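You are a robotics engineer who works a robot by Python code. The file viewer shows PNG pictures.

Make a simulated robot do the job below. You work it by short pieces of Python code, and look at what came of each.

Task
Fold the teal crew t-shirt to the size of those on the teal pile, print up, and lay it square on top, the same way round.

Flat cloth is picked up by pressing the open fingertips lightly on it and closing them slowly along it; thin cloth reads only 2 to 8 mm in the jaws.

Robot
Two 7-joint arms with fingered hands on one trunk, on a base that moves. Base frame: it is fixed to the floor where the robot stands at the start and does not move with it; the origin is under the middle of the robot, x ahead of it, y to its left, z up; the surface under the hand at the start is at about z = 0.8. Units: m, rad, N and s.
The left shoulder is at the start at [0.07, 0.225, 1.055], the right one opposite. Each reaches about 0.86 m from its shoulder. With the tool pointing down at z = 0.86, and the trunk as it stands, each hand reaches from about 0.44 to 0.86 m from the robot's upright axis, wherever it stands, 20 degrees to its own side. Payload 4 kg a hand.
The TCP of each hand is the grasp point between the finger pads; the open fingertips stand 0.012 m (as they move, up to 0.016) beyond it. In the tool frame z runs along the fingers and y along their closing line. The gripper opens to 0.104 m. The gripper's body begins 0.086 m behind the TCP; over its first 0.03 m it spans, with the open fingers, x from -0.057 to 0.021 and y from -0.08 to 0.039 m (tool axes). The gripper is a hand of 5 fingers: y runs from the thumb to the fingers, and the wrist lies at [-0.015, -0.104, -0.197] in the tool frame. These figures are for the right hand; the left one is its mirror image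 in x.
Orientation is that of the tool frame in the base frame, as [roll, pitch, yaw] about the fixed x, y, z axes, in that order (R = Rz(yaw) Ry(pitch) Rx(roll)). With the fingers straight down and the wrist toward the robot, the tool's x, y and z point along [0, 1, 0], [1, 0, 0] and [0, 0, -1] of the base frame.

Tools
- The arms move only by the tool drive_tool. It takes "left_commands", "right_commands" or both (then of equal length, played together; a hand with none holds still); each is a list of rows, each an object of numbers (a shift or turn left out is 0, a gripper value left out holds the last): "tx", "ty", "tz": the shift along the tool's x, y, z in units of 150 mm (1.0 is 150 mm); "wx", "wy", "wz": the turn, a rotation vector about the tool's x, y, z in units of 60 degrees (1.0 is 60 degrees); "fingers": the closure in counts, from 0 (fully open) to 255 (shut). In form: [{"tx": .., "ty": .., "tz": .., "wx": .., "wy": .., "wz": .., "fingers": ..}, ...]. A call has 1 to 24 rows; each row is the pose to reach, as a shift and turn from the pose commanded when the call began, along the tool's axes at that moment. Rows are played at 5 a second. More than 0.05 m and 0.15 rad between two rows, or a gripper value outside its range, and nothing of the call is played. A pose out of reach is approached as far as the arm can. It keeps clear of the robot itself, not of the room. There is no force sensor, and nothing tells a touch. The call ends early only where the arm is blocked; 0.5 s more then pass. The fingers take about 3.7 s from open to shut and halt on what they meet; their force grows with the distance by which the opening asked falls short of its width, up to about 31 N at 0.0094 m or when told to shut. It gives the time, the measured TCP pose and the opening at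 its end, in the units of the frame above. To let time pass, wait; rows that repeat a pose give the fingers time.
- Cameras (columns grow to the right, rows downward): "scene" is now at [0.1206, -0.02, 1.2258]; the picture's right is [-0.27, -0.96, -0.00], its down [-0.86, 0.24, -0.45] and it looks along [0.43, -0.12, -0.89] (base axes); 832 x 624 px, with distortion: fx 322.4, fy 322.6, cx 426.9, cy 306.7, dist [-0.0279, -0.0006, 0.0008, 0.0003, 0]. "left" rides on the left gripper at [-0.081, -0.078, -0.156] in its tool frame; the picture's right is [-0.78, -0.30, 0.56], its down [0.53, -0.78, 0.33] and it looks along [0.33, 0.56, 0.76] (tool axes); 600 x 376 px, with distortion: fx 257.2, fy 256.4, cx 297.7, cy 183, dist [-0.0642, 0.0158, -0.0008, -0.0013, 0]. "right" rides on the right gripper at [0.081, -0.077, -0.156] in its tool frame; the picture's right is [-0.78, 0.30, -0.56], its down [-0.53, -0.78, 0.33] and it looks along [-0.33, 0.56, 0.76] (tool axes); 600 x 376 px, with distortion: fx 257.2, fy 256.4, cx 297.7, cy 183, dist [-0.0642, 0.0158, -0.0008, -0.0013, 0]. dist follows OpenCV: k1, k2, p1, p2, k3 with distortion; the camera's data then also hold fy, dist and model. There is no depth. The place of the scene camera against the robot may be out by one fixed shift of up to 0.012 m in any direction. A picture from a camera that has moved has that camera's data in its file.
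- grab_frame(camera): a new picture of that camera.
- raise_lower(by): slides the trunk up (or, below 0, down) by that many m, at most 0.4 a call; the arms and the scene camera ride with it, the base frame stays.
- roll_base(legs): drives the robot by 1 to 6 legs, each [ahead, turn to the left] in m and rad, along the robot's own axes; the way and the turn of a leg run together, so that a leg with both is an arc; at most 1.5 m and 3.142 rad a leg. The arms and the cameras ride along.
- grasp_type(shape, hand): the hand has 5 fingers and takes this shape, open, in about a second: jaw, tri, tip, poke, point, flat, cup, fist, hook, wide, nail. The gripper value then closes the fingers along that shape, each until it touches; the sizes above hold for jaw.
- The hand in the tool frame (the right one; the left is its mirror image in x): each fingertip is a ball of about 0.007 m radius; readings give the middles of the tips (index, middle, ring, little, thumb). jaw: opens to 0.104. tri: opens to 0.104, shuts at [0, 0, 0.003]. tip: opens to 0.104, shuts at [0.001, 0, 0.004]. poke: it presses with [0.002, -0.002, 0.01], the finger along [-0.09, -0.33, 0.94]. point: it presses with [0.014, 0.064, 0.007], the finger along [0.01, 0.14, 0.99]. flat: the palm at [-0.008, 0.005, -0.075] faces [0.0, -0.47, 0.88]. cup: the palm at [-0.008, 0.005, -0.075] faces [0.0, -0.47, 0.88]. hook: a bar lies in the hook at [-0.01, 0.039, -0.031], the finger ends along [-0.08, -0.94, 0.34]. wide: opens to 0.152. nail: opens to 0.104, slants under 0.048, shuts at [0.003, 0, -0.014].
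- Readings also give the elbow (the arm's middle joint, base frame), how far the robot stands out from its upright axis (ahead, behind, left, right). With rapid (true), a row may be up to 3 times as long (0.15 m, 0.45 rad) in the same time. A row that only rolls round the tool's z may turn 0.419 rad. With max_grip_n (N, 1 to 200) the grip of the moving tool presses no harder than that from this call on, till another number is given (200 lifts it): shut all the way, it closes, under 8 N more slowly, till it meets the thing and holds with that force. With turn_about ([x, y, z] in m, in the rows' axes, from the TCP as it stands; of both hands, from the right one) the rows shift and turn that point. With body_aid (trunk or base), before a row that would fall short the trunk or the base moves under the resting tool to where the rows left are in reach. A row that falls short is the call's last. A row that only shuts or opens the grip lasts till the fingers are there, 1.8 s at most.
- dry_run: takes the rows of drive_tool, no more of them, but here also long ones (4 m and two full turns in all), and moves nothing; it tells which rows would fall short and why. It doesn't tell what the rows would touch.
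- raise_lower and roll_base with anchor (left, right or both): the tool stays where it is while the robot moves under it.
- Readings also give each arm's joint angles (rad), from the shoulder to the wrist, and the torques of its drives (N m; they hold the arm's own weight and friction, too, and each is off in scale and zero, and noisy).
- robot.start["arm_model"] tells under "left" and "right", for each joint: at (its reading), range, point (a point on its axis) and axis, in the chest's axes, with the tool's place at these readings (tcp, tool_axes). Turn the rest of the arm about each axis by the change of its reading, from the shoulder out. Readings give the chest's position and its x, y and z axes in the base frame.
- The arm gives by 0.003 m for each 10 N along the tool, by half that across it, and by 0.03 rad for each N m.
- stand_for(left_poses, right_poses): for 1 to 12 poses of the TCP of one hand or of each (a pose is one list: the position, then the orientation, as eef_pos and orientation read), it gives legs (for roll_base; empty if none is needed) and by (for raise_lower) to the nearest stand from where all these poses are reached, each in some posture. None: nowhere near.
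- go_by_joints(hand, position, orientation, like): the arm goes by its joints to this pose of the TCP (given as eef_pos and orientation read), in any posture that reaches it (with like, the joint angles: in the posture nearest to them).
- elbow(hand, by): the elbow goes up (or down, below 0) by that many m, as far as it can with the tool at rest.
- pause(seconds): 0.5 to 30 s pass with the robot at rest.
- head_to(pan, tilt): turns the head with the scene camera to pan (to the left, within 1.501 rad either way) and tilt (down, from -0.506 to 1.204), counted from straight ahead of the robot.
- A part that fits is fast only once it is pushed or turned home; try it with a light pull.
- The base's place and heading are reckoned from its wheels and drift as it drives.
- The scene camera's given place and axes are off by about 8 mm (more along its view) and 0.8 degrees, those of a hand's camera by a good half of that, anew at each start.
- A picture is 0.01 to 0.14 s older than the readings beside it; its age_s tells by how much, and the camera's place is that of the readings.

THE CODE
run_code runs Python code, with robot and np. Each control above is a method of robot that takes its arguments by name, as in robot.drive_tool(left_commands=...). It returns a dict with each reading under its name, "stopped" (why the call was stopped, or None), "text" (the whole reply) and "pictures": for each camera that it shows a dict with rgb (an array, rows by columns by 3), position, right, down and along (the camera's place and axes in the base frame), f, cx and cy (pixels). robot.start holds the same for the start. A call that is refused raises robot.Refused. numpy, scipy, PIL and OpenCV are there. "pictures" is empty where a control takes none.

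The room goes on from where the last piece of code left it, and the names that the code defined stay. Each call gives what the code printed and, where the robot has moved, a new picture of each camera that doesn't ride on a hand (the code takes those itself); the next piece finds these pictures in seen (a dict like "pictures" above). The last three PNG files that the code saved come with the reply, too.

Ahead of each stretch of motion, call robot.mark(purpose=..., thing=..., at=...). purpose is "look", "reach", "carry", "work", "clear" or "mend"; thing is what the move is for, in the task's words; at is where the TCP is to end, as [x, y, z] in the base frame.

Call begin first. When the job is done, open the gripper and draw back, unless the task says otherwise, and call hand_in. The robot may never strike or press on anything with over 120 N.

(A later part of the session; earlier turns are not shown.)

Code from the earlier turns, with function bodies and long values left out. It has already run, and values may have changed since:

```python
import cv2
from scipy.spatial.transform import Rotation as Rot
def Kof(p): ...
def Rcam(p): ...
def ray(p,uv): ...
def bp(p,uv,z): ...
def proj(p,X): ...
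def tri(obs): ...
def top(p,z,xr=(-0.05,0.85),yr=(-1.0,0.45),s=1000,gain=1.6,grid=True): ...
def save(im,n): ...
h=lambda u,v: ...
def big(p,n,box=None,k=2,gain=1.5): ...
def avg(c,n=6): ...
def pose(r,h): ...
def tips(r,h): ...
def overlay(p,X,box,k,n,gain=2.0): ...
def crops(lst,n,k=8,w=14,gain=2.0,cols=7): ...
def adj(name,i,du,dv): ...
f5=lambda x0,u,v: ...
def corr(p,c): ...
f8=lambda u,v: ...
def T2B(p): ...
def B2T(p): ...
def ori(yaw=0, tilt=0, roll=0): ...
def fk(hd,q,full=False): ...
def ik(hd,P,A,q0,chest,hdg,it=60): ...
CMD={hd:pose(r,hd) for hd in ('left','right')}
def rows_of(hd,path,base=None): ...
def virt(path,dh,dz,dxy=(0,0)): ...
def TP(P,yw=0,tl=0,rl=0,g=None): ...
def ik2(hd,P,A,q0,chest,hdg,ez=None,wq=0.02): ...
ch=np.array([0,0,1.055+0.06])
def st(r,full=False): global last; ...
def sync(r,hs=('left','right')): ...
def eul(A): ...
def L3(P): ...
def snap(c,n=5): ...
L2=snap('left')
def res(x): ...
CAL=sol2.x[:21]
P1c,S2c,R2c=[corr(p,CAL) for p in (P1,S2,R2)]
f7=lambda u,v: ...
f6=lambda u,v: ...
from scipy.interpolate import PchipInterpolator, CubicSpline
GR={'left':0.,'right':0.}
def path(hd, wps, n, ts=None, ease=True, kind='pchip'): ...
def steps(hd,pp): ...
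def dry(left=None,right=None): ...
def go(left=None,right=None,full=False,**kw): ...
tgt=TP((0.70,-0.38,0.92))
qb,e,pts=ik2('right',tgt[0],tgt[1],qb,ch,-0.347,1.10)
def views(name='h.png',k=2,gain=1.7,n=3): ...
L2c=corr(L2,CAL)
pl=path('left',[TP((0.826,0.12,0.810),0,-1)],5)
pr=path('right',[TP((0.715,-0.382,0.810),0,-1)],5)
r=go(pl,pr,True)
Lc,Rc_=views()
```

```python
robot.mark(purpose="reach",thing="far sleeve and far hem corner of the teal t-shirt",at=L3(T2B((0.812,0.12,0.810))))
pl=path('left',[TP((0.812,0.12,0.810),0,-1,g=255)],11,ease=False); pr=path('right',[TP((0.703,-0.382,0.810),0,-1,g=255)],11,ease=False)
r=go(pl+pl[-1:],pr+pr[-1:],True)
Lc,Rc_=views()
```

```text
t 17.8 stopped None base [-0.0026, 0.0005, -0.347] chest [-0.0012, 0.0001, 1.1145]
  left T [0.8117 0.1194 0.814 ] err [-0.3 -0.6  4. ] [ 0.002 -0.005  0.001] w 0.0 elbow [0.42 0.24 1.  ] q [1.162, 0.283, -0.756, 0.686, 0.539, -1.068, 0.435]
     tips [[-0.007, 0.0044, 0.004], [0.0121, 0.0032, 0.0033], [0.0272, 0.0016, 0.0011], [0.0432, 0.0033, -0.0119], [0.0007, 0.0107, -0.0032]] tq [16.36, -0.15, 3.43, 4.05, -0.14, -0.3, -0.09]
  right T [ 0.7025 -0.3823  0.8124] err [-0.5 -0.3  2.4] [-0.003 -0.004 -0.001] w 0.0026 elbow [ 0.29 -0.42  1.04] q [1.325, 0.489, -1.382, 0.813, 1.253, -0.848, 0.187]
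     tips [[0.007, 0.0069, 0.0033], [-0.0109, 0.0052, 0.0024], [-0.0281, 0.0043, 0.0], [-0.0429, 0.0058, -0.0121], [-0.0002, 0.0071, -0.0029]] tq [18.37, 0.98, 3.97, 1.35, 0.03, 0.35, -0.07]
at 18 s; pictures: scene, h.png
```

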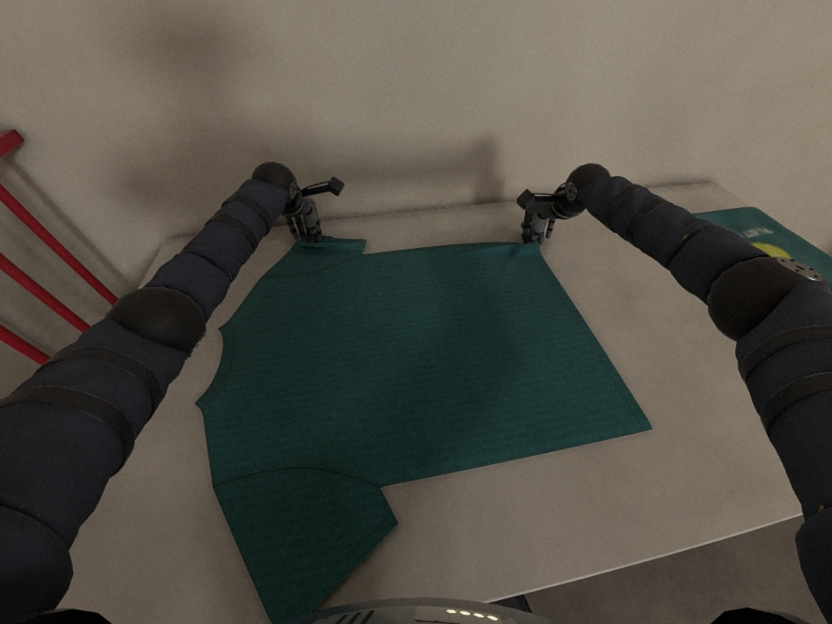

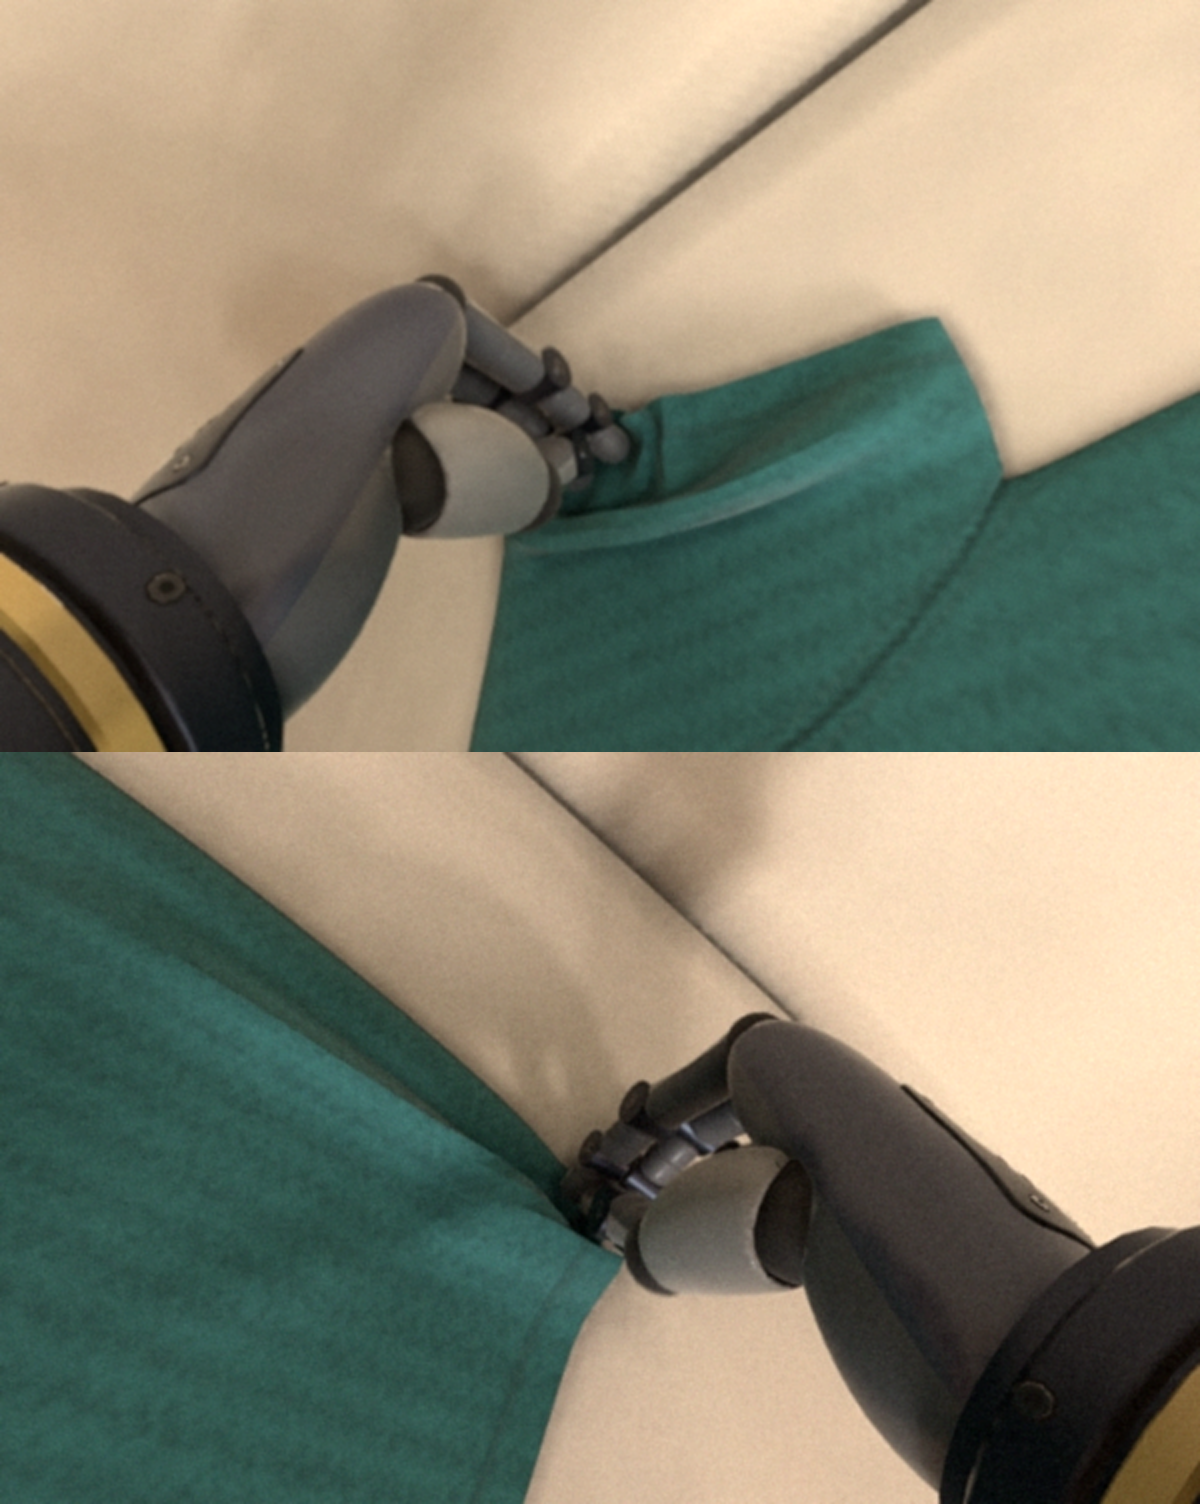

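```python
def zoomh(name='z.png',gain=2.2,k=5,n=4):
    ps=[corr(snap(c,n),CAL) for c in ('left','right')]
    ims=[cv2.resize(np.clip(p['rgb'][140:320,x0:x0+160]*float(gain),0,255).astype(np.uint8),None,fx=k,fy=k,interpolation=cv2.INTER_CUBIC) for p,x0 in zip(ps,(230,210))]
    save(np.hstack(ims),name); return ps
zoomh('z0.png')
robot.mark(purpose="work",thing="fold the far side of the teal t-shirt in",at=L3(T2B((0.797,0.12,0.85))))
pl=path('left',[TP((0.80,0.12,0.85),0,0)],5); pr=path('right',[TP((0.698,-0.382,0.838),0,2)],5)
r=go(pl,pr,True)
Lc,Rc_=views(); zoomh('z1.png')
```

```text
t 21.6 stopped None base [-0.0025, 0.0005, -0.347] chest [0.0003, -0.0, 1.1144]
  left T [0.8    0.1196 0.8502] err [ 0.  -0.4  0.2] [ 0.002 -0.002  0.003] w 0.0 elbow [0.41 0.26 1.  ] q [1.161, 0.363, -0.792, 0.887, 0.565, -1.183, 0.511]
     tips [[-0.0067, 0.0049, 0.005], [0.0127, -0.0005, 0.0038], [0.0277, 0.001, 0.0002], [0.0433, 0.0036, -0.0124], [0.0005, 0.0099, -0.0029]] tq [19.19, 0.08, 4.99, 4.7, -0.29, 0.42, -0.1]
  right T [ 0.6977 -0.3825  0.8378] err [-0.3 -0.5 -0.2] [ 0.002 -0.    -0.003] w 0.0 elbow [ 0.28 -0.44  1.05] q [1.34, 0.569, -1.377, 0.963, 1.201, -0.853, 0.278]
     tips [[0.0079, 0.0029, 0.0044], [-0.0113, 0.0015, 0.0038], [-0.0268, 0.0028, -0.0002], [-0.043, 0.0041, -0.0133], [-0.0012, 0.0087, -0.0019]] tq [20.61, 0.92, 6.3, 1.19, -0.08, 0.86, -0.09]
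at 23 s; pictures: scene, z0.png, h.png, z1.png
```

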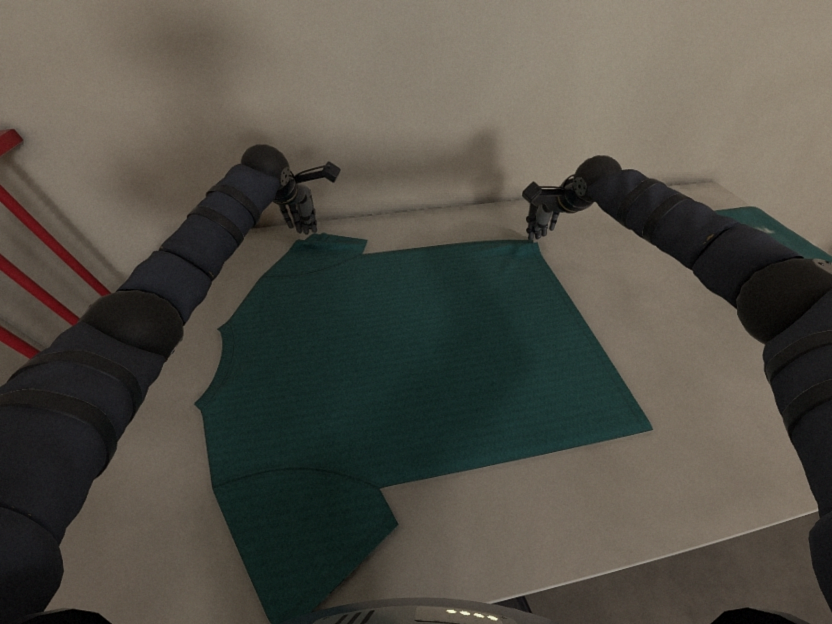

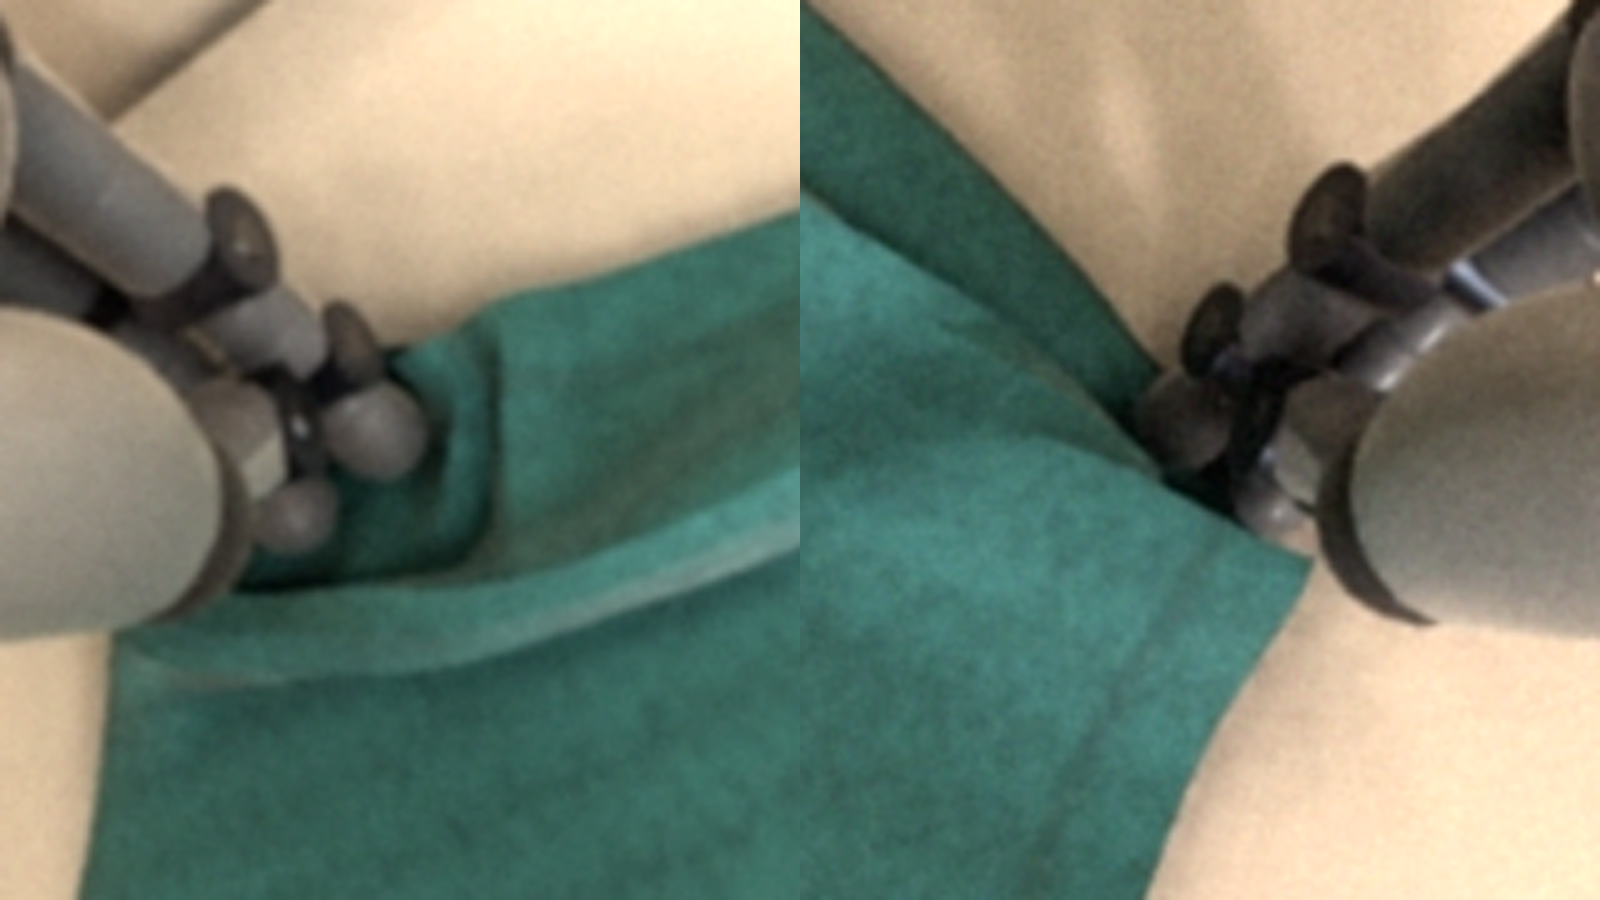

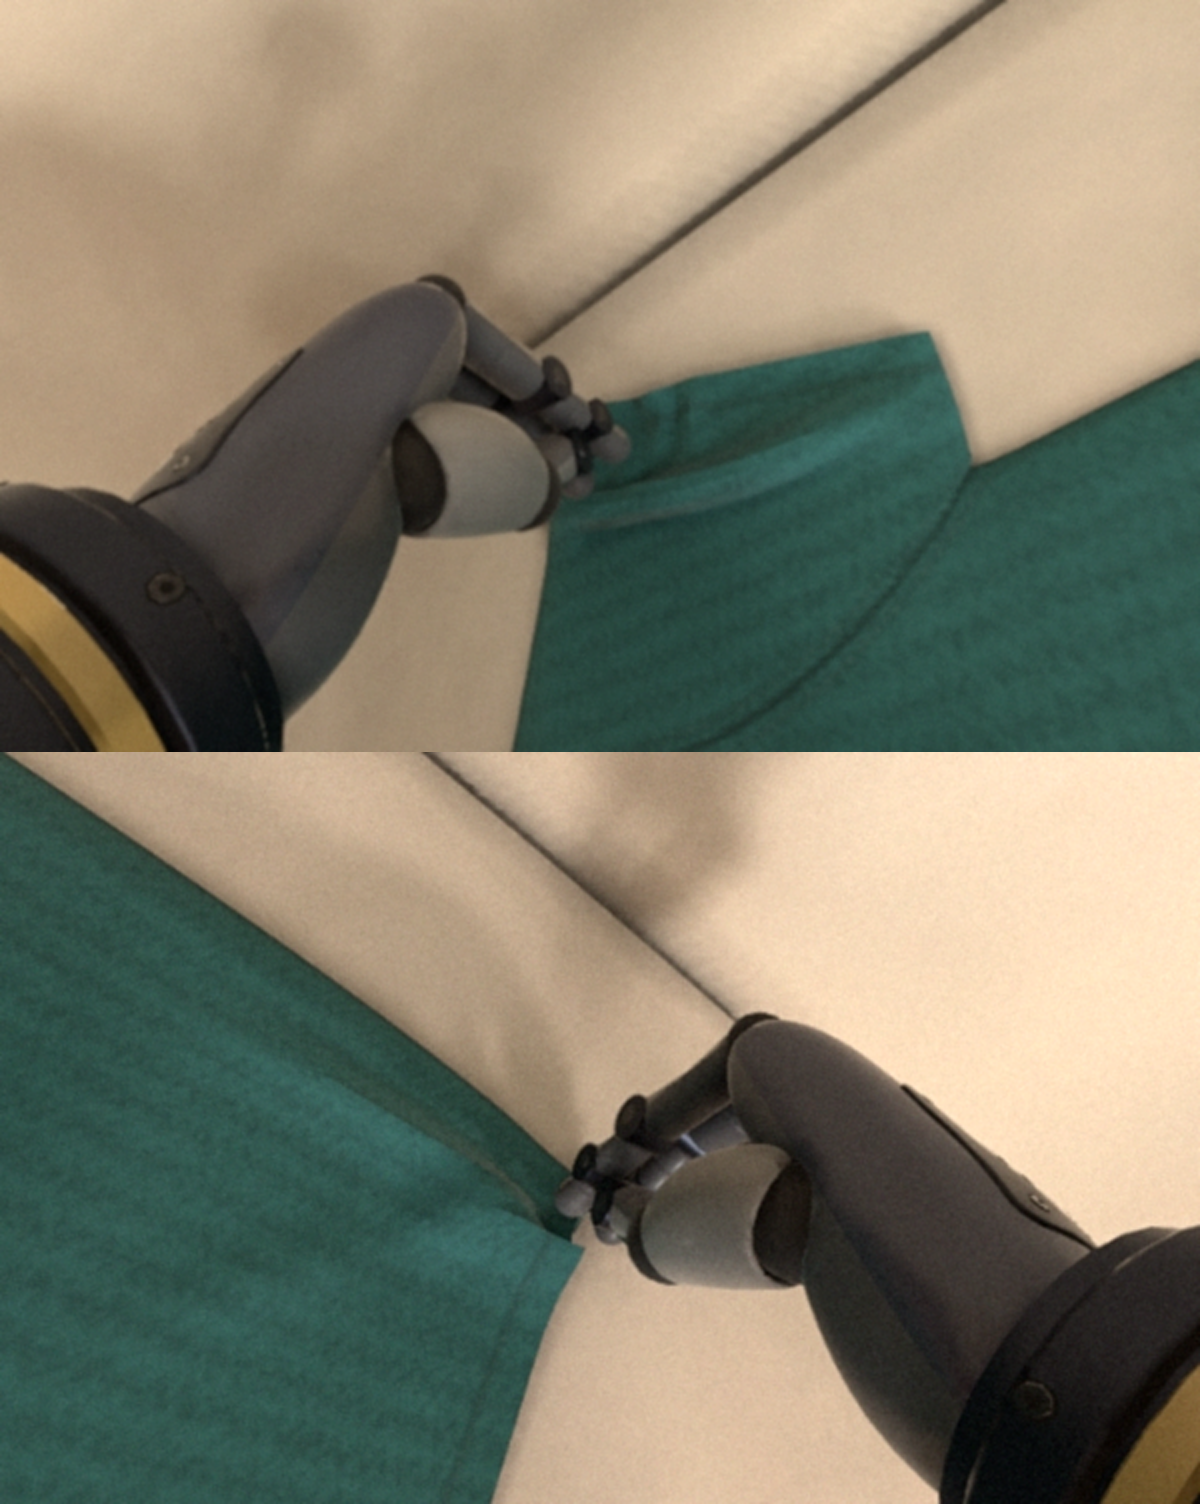

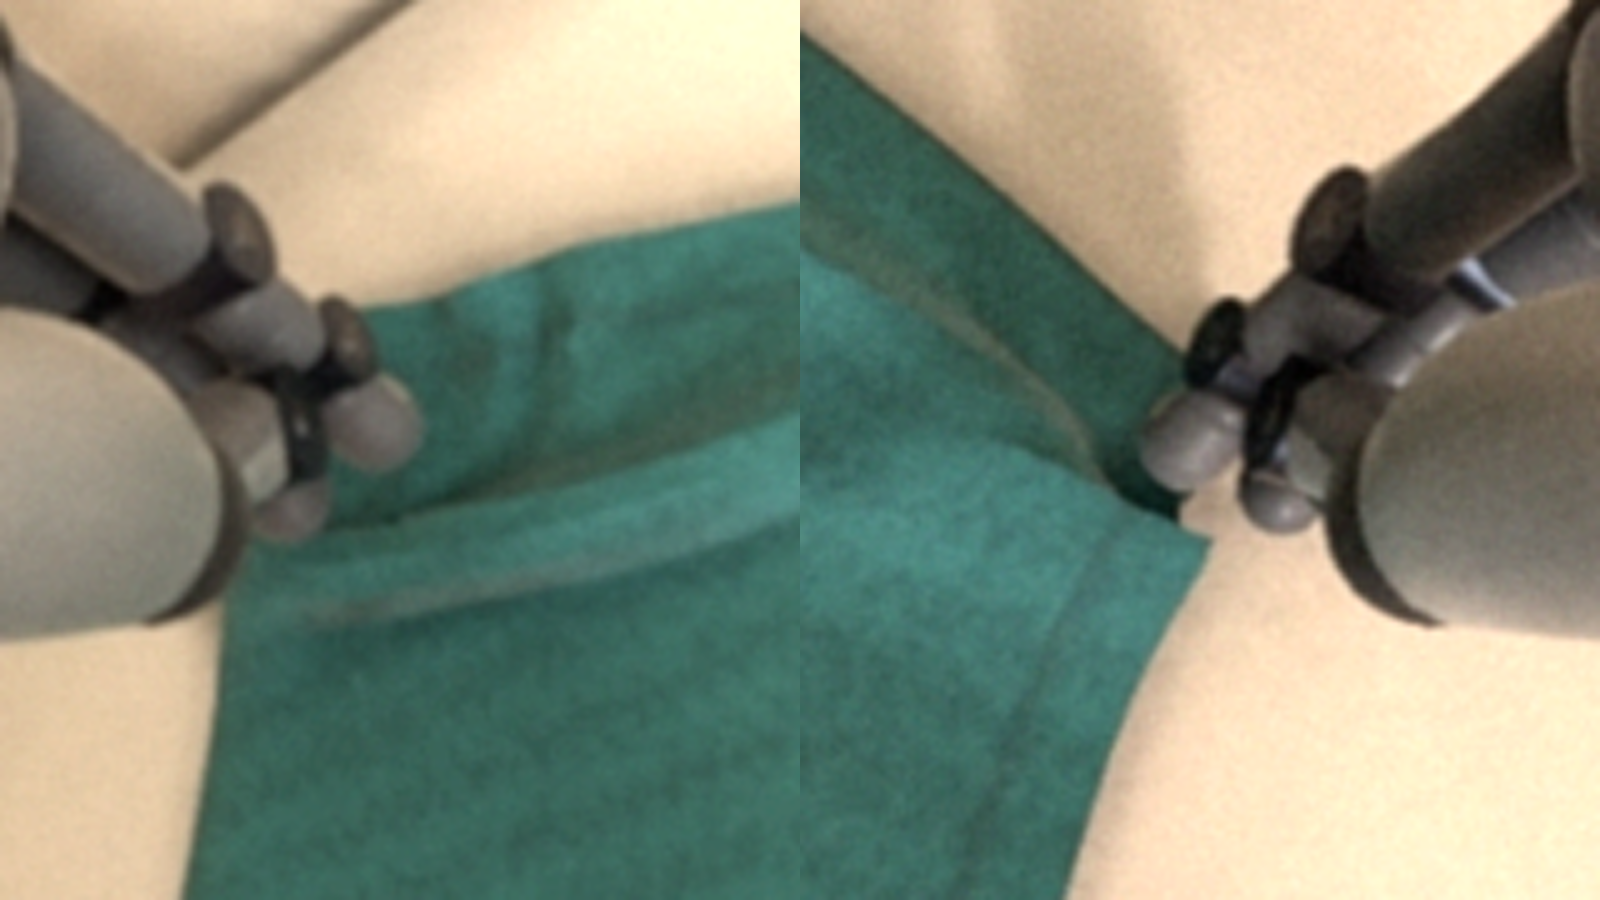

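```python
def topT(p,z,ar,br,s=2000,gain=2.0,step=0.05,pts=None):
    As=np.arange(ar[1],ar[0],-1/s); Bs=np.arange(br[1],br[0],-1/s)
    B,A=np.meshgrid(Bs,As); uv=proj(p,T2B(np.c_[A.ravel(),B.ravel(),np.full(A.size,z)])).astype(np.float32)
    im=cv2.remap(p['rgb'],uv[:,0].reshape(A.shape),uv[:,1].reshape(A.shape),cv2.INTER_CUBIC)
    im=np.clip(im*float(gain),0,255).astype(np.uint8); ov=im.copy()
    for x in np.arange(np.ceil(ar[0]/step)*step,ar[1],step):
        r_=int(round((ar[1]-x)*s)); cv2.line(ov,(0,r_),(im.shape[1],r_),(255,255,0),1); cv2.putText(im,f'{x:.2f}',(2,r_-3),0,0.45,(255,0,0),1)
    for y in np.arange(np.ceil(br[0]/step)*step,br[1],step):
        c=int(round((br[1]-y)*s)); cv2.line(ov,(c,0),(c,im.shape[0]),(255,255,0),1); cv2.putText(im,f'{y:.2f}',(c+2,14),0,0.45,(255,0,0),1)
    im=cv2.addWeighted(im,0.8,ov,0.2,0)
    if pts is not None:
        for P in pts: cv2.circle(im,(int((br[1]-P[1])*s),int((ar[1]-P[0])*s)),3,(255,0,0),-1)
    return im
S3=corr(snap('scene',8),CAL)
Lc,Rc_=[corr(snap(c,6),CAL) for c in ('left','right')]
save(np.hstack([topT(Lc,0.803,(0.68,0.92),(-0.05,0.22),3000),topT(Rc_,0.803,(0.60,0.84),(-0.45,-0.18),3000)]),'a.png')
save(np.hstack([topT(S3,0.803,(0.68,0.92),(-0.05,0.22),3000),topT(S3,0.803,(0.60,0.84),(-0.45,-0.18),3000)]),'b.png')
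save(np.hstack([overlay(S3,np.zeros((0,3)),(275,205,375,275),8,None,2.3),overlay(S3,np.zeros((0,3)),(470,205,570,275),8,None,2.3)]),'c.png')
```

```text
at 26 s; pictures: a.png, b.png, c.png
```

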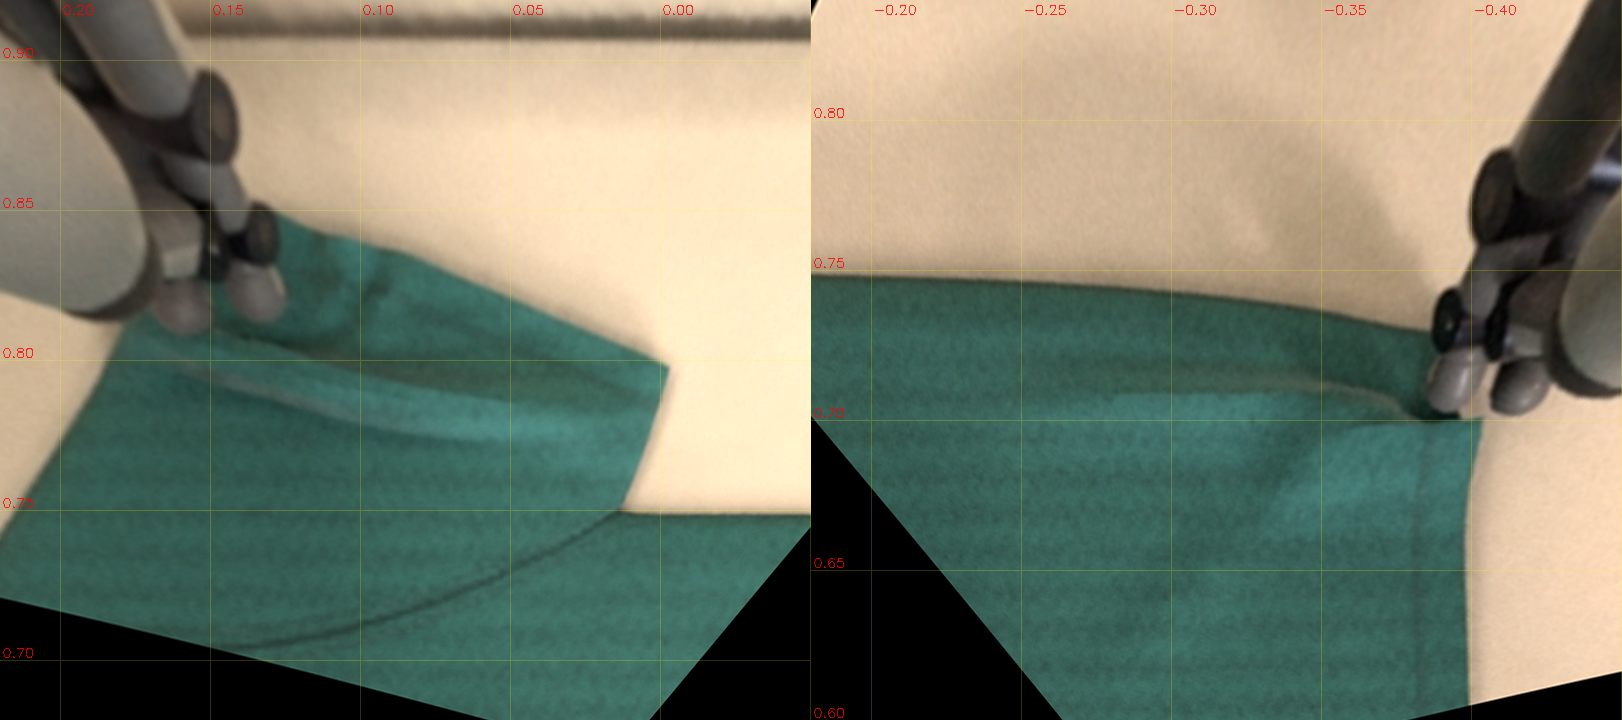

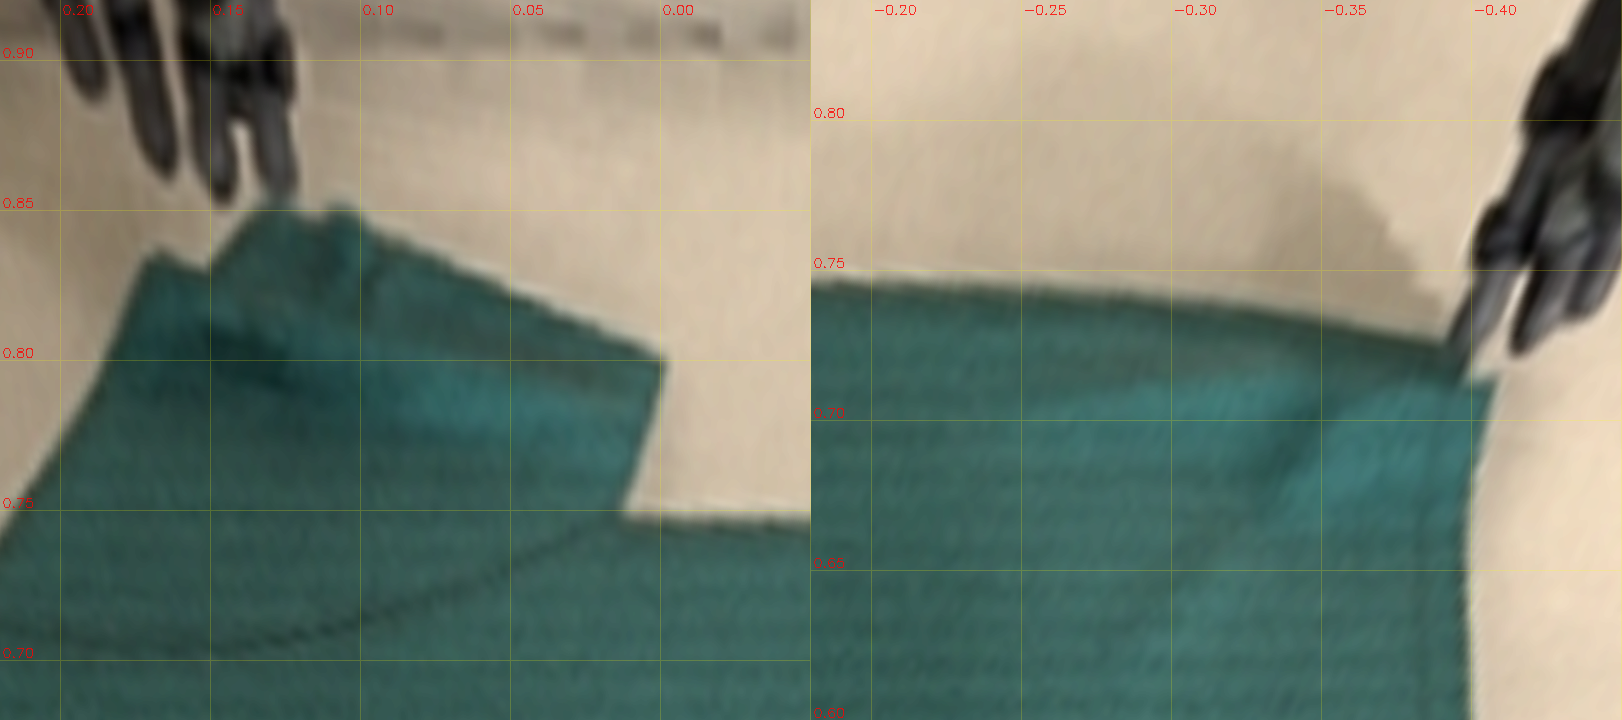

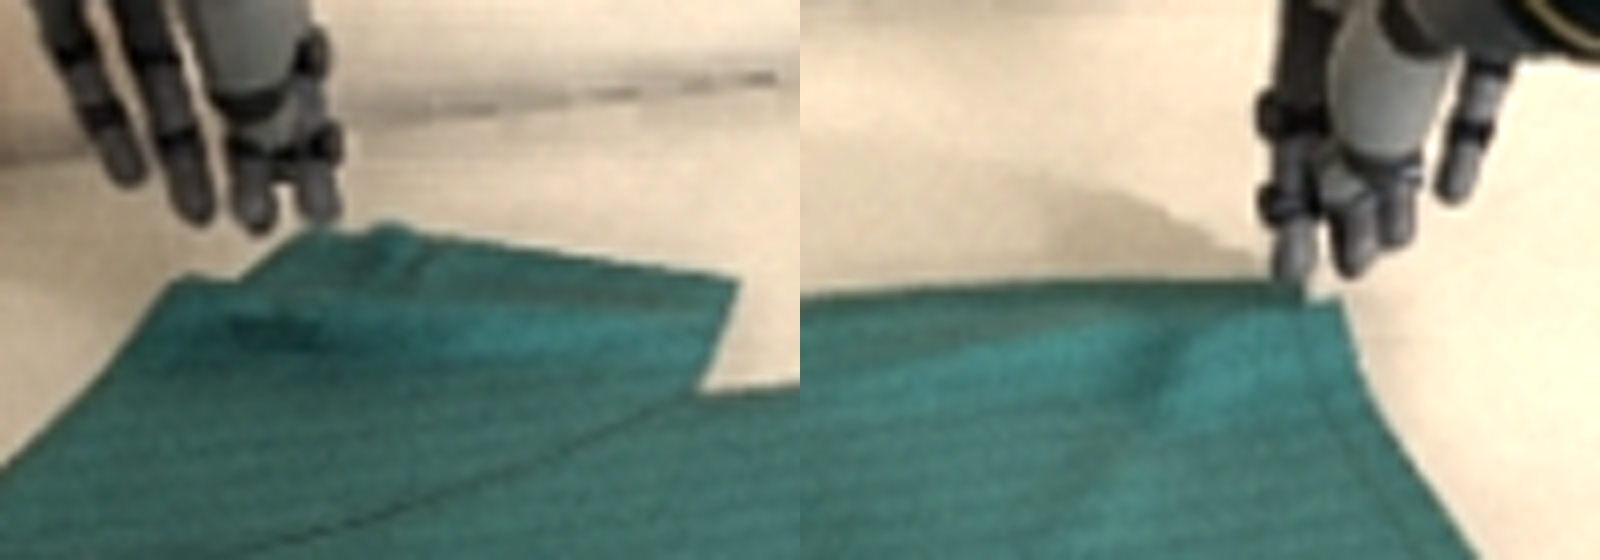

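```python
robot.mark(purpose="mend",thing="far sleeve and far hem corner of the teal t-shirt",at=L3(T2B((0.803,0.125,0.809))))
pl=path('left',[TP((0.803,0.125,0.84),0,1.5,g=150),TP((0.803,0.125,0.809),0,1.5,g=150)],14,ts=[0.62,1],ease=False)
pr=path('right',[TP((0.696,-0.380,0.838),0,1.5,g=160),TP((0.696,-0.380,0.809),0,1.5,g=160)],14,ts=[0.62,1],ease=False)
r=go(pl,pr,True,max_grip_n=10)
print(B2T(tips(r,'left')),B2T(tips(r,'right')))
zoomh('z1.png')
```

```text
t 28.9 stopped None base [-0.0025, 0.0005, -0.347] chest [0.0005, -0.0001, 1.1144]
  left T [0.8035 0.1245 0.8089] err [ 0.5 -0.5 -0.1] [-0.002 -0.     0.002] w 0.0153 elbow [0.41 0.26 0.98] q [1.1, 0.358, -0.791, 0.848, 0.536, -1.073, 0.517]
     tips [[-0.0061, -0.0021, -0.0043], [0.0097, -0.0019, -0.009], [0.0268, 0.0287, -0.0008], [0.0437, 0.0304, -0.0117], [0.0012, 0.0111, -0.0074]] tq [19.04, -0.01, 4.29, 5.52, -0.44, 0.31, -0.09]
  right T [ 0.6967 -0.3801  0.8087] err [ 0.7 -0.1 -0.3] [ 0.004 -0.001 -0.003] w 0.0124 elbow [ 0.28 -0.44  1.04] q [1.295, 0.548, -1.374, 0.927, 1.19, -0.815, 0.265]
     tips [[0.0058, -0.002, -0.0032], [-0.0096, -0.0032, -0.0085], [-0.0273, 0.0269, 0.0004], [-0.0415, 0.029, -0.0123], [-0.0011, 0.0116, -0.0084]] tq [20.35, 1.34, 5.86, 1.48, -0.27, 0.9, 0.02]
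[[0.8013 0.1184 0.8132]
 [0.8013 0.1342 0.8178]
 [0.8321 0.1513 0.8104]
 [0.8334 0.1683 0.8213]
 [0.8144 0.1257 0.8166]] [[ 0.6946 -0.3743  0.8119]
 [ 0.6932 -0.3897  0.8171]
 [ 0.7235 -0.4075  0.8089]
 [ 0.7252 -0.4217  0.8216]
 [ 0.708  -0.3813  0.8174]]
at 29 s; pictures: scene, z1.png
```

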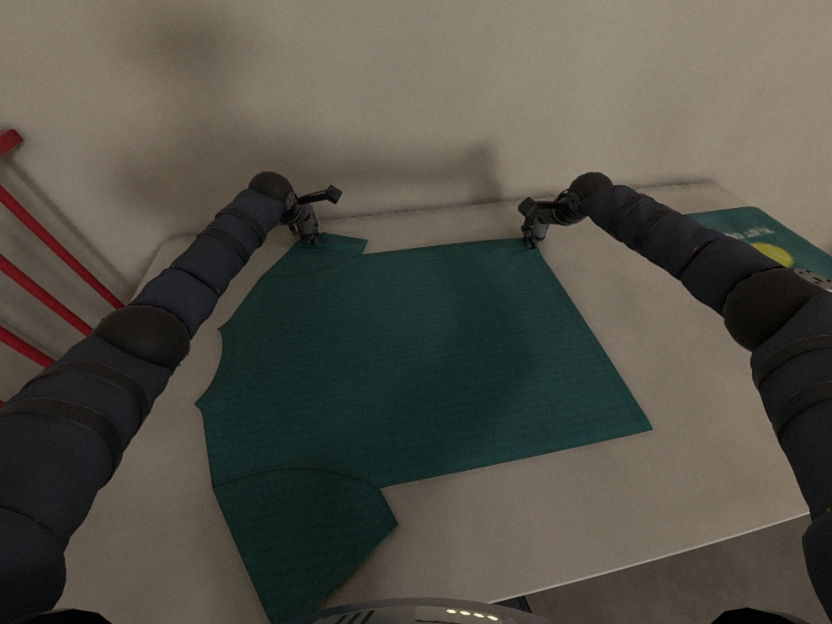

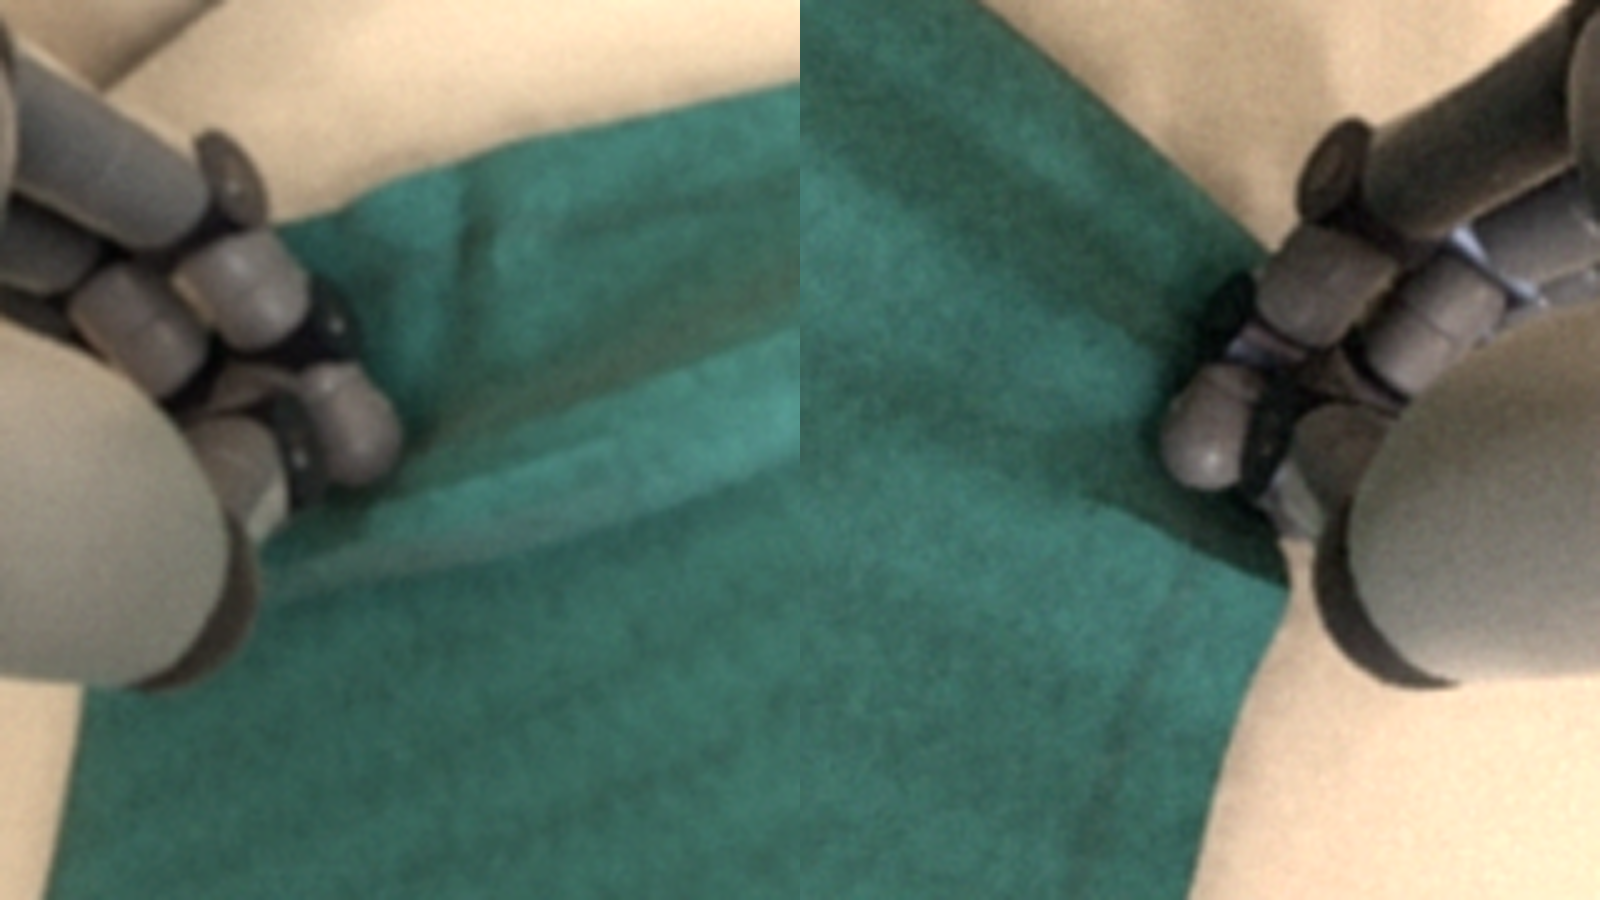

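```python
robot.mark(purpose="mend",thing="free the caught thumbs above the teal t-shirt",at=L3(T2B((0.803,0.125,0.85))))
pl=path('left',[TP((0.803,0.125,0.85),0,1.5,g=140),TP((0.803,0.125,0.85),0,1.5,g=0)],12,ts=[0.3,1],ease=False)
pr=path('right',[TP((0.696,-0.380,0.85),0,1.5,g=140),TP((0.696,-0.380,0.85),0,1.5,g=0)],12,ts=[0.3,1],ease=False)
r=go(pl,pr,True,max_grip_n=200)
zoomh('z1.png')
```

```text
t 50.2 stopped None base [-0.0025, 0.0005, -0.347] chest [0.0003, -0.0001, 1.1144]
  left T [0.8031 0.1245 0.8498] err [ 0.1 -0.5 -0.2] [-0.002 -0.     0.002] w 0.0981 elbow [0.41 0.26 1.  ] q [1.145, 0.374, -0.773, 0.902, 0.548, -1.162, 0.51]
     tips [[-0.0056, 0.0559, 0.0045], [0.0105, 0.0589, 0.0041], [0.028, 0.0601, 0.0004], [0.0429, 0.0574, -0.0189], [-0.0005, -0.0601, 0.0022]] tq [19.44, 0.01, 4.48, 5.21, -0.36, 0.35, -0.08]
  right T [ 0.6962 -0.3803  0.8498] err [ 0.2 -0.3 -0.2] [ 0.004 -0.001 -0.003] w 0.1035 elbow [ 0.28 -0.44  1.06] q [1.349, 0.571, -1.351, 0.977, 1.194, -0.895, 0.278]
     tips [[0.006, 0.0576, 0.0028], [-0.0111, 0.0588, 0.0041], [-0.0286, 0.0593, 0.0004], [-0.0431, 0.0551, -0.0186], [0.0002, -0.0592, 0.0016]] tq [20.57, 1.22, 6.09, 1.21, -0.2, 0.86, -0.01]
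at 50 s; pictures: scene, z1.png
```

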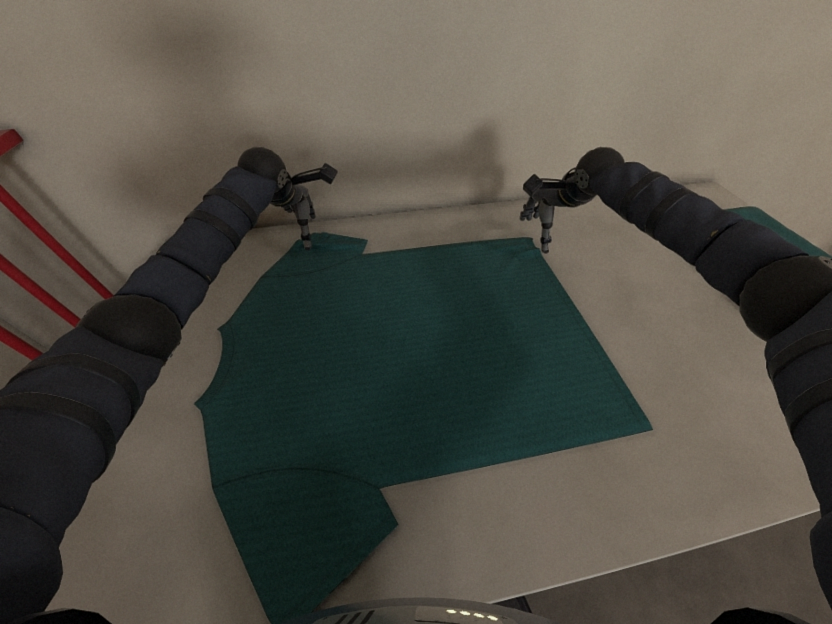

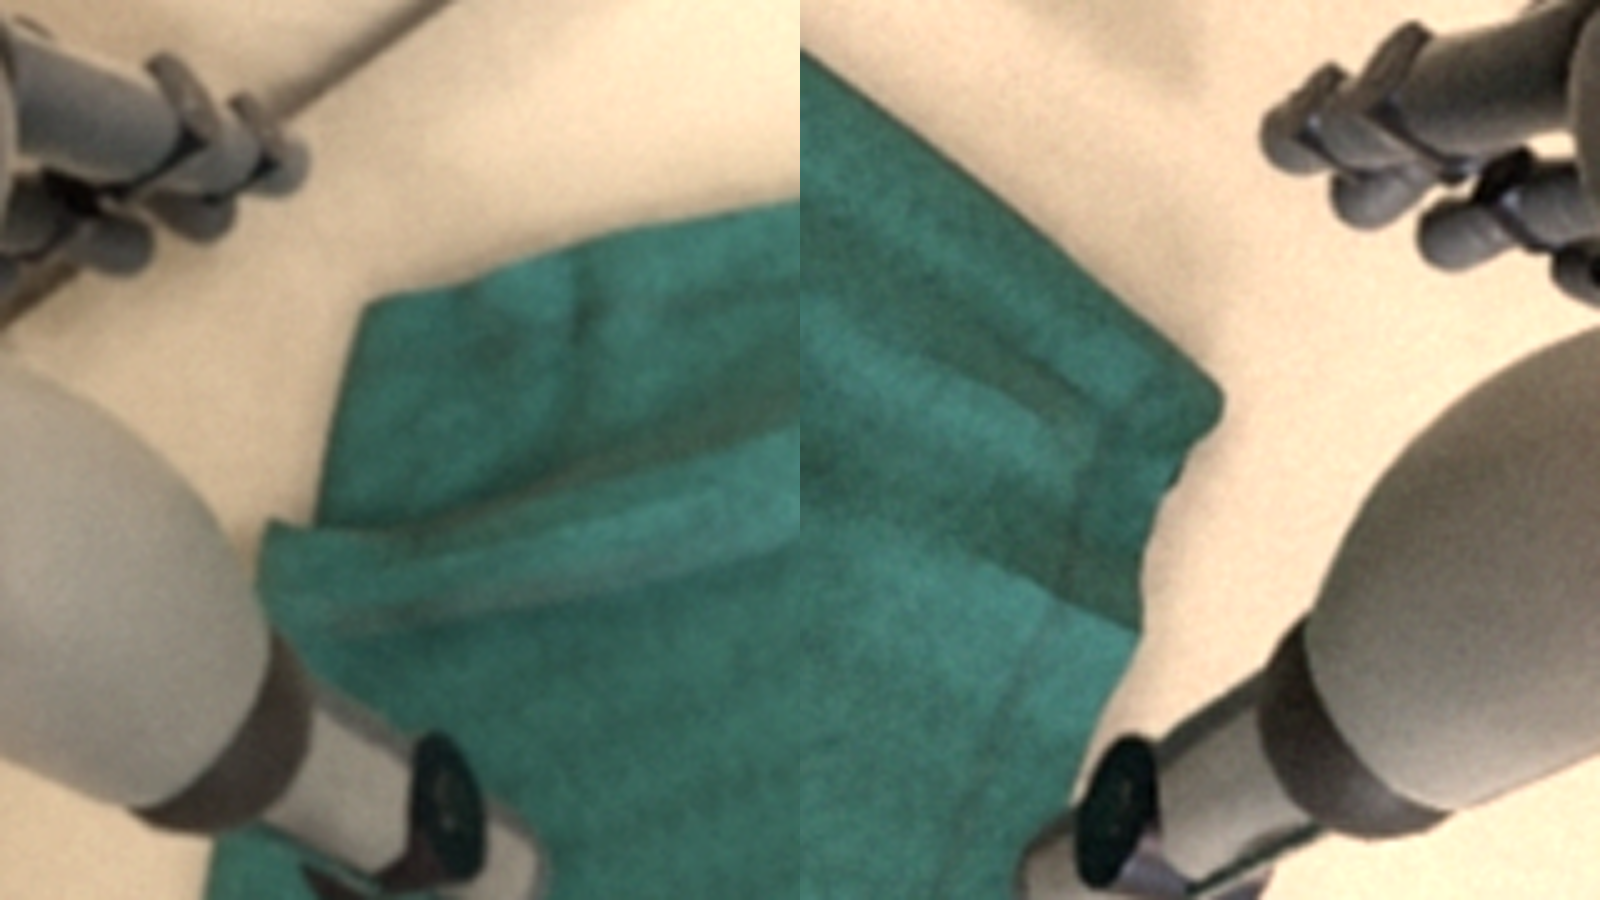

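```python
S3=corr(snap('scene',6),CAL)
Lc,Rc_=[corr(snap(c,6),CAL) for c in ('left','right')]
save(np.vstack([np.hstack([topT(p,0.803,(0.68,0.92),(-0.05,0.22),3000),topT(q,0.803,(0.60,0.84),(-0.45,-0.18),3000)]) for p,q in ((Lc,Rc_),(S3,S3))]),'a.png')
```

```text
at 50 s; pictures: a.png
```

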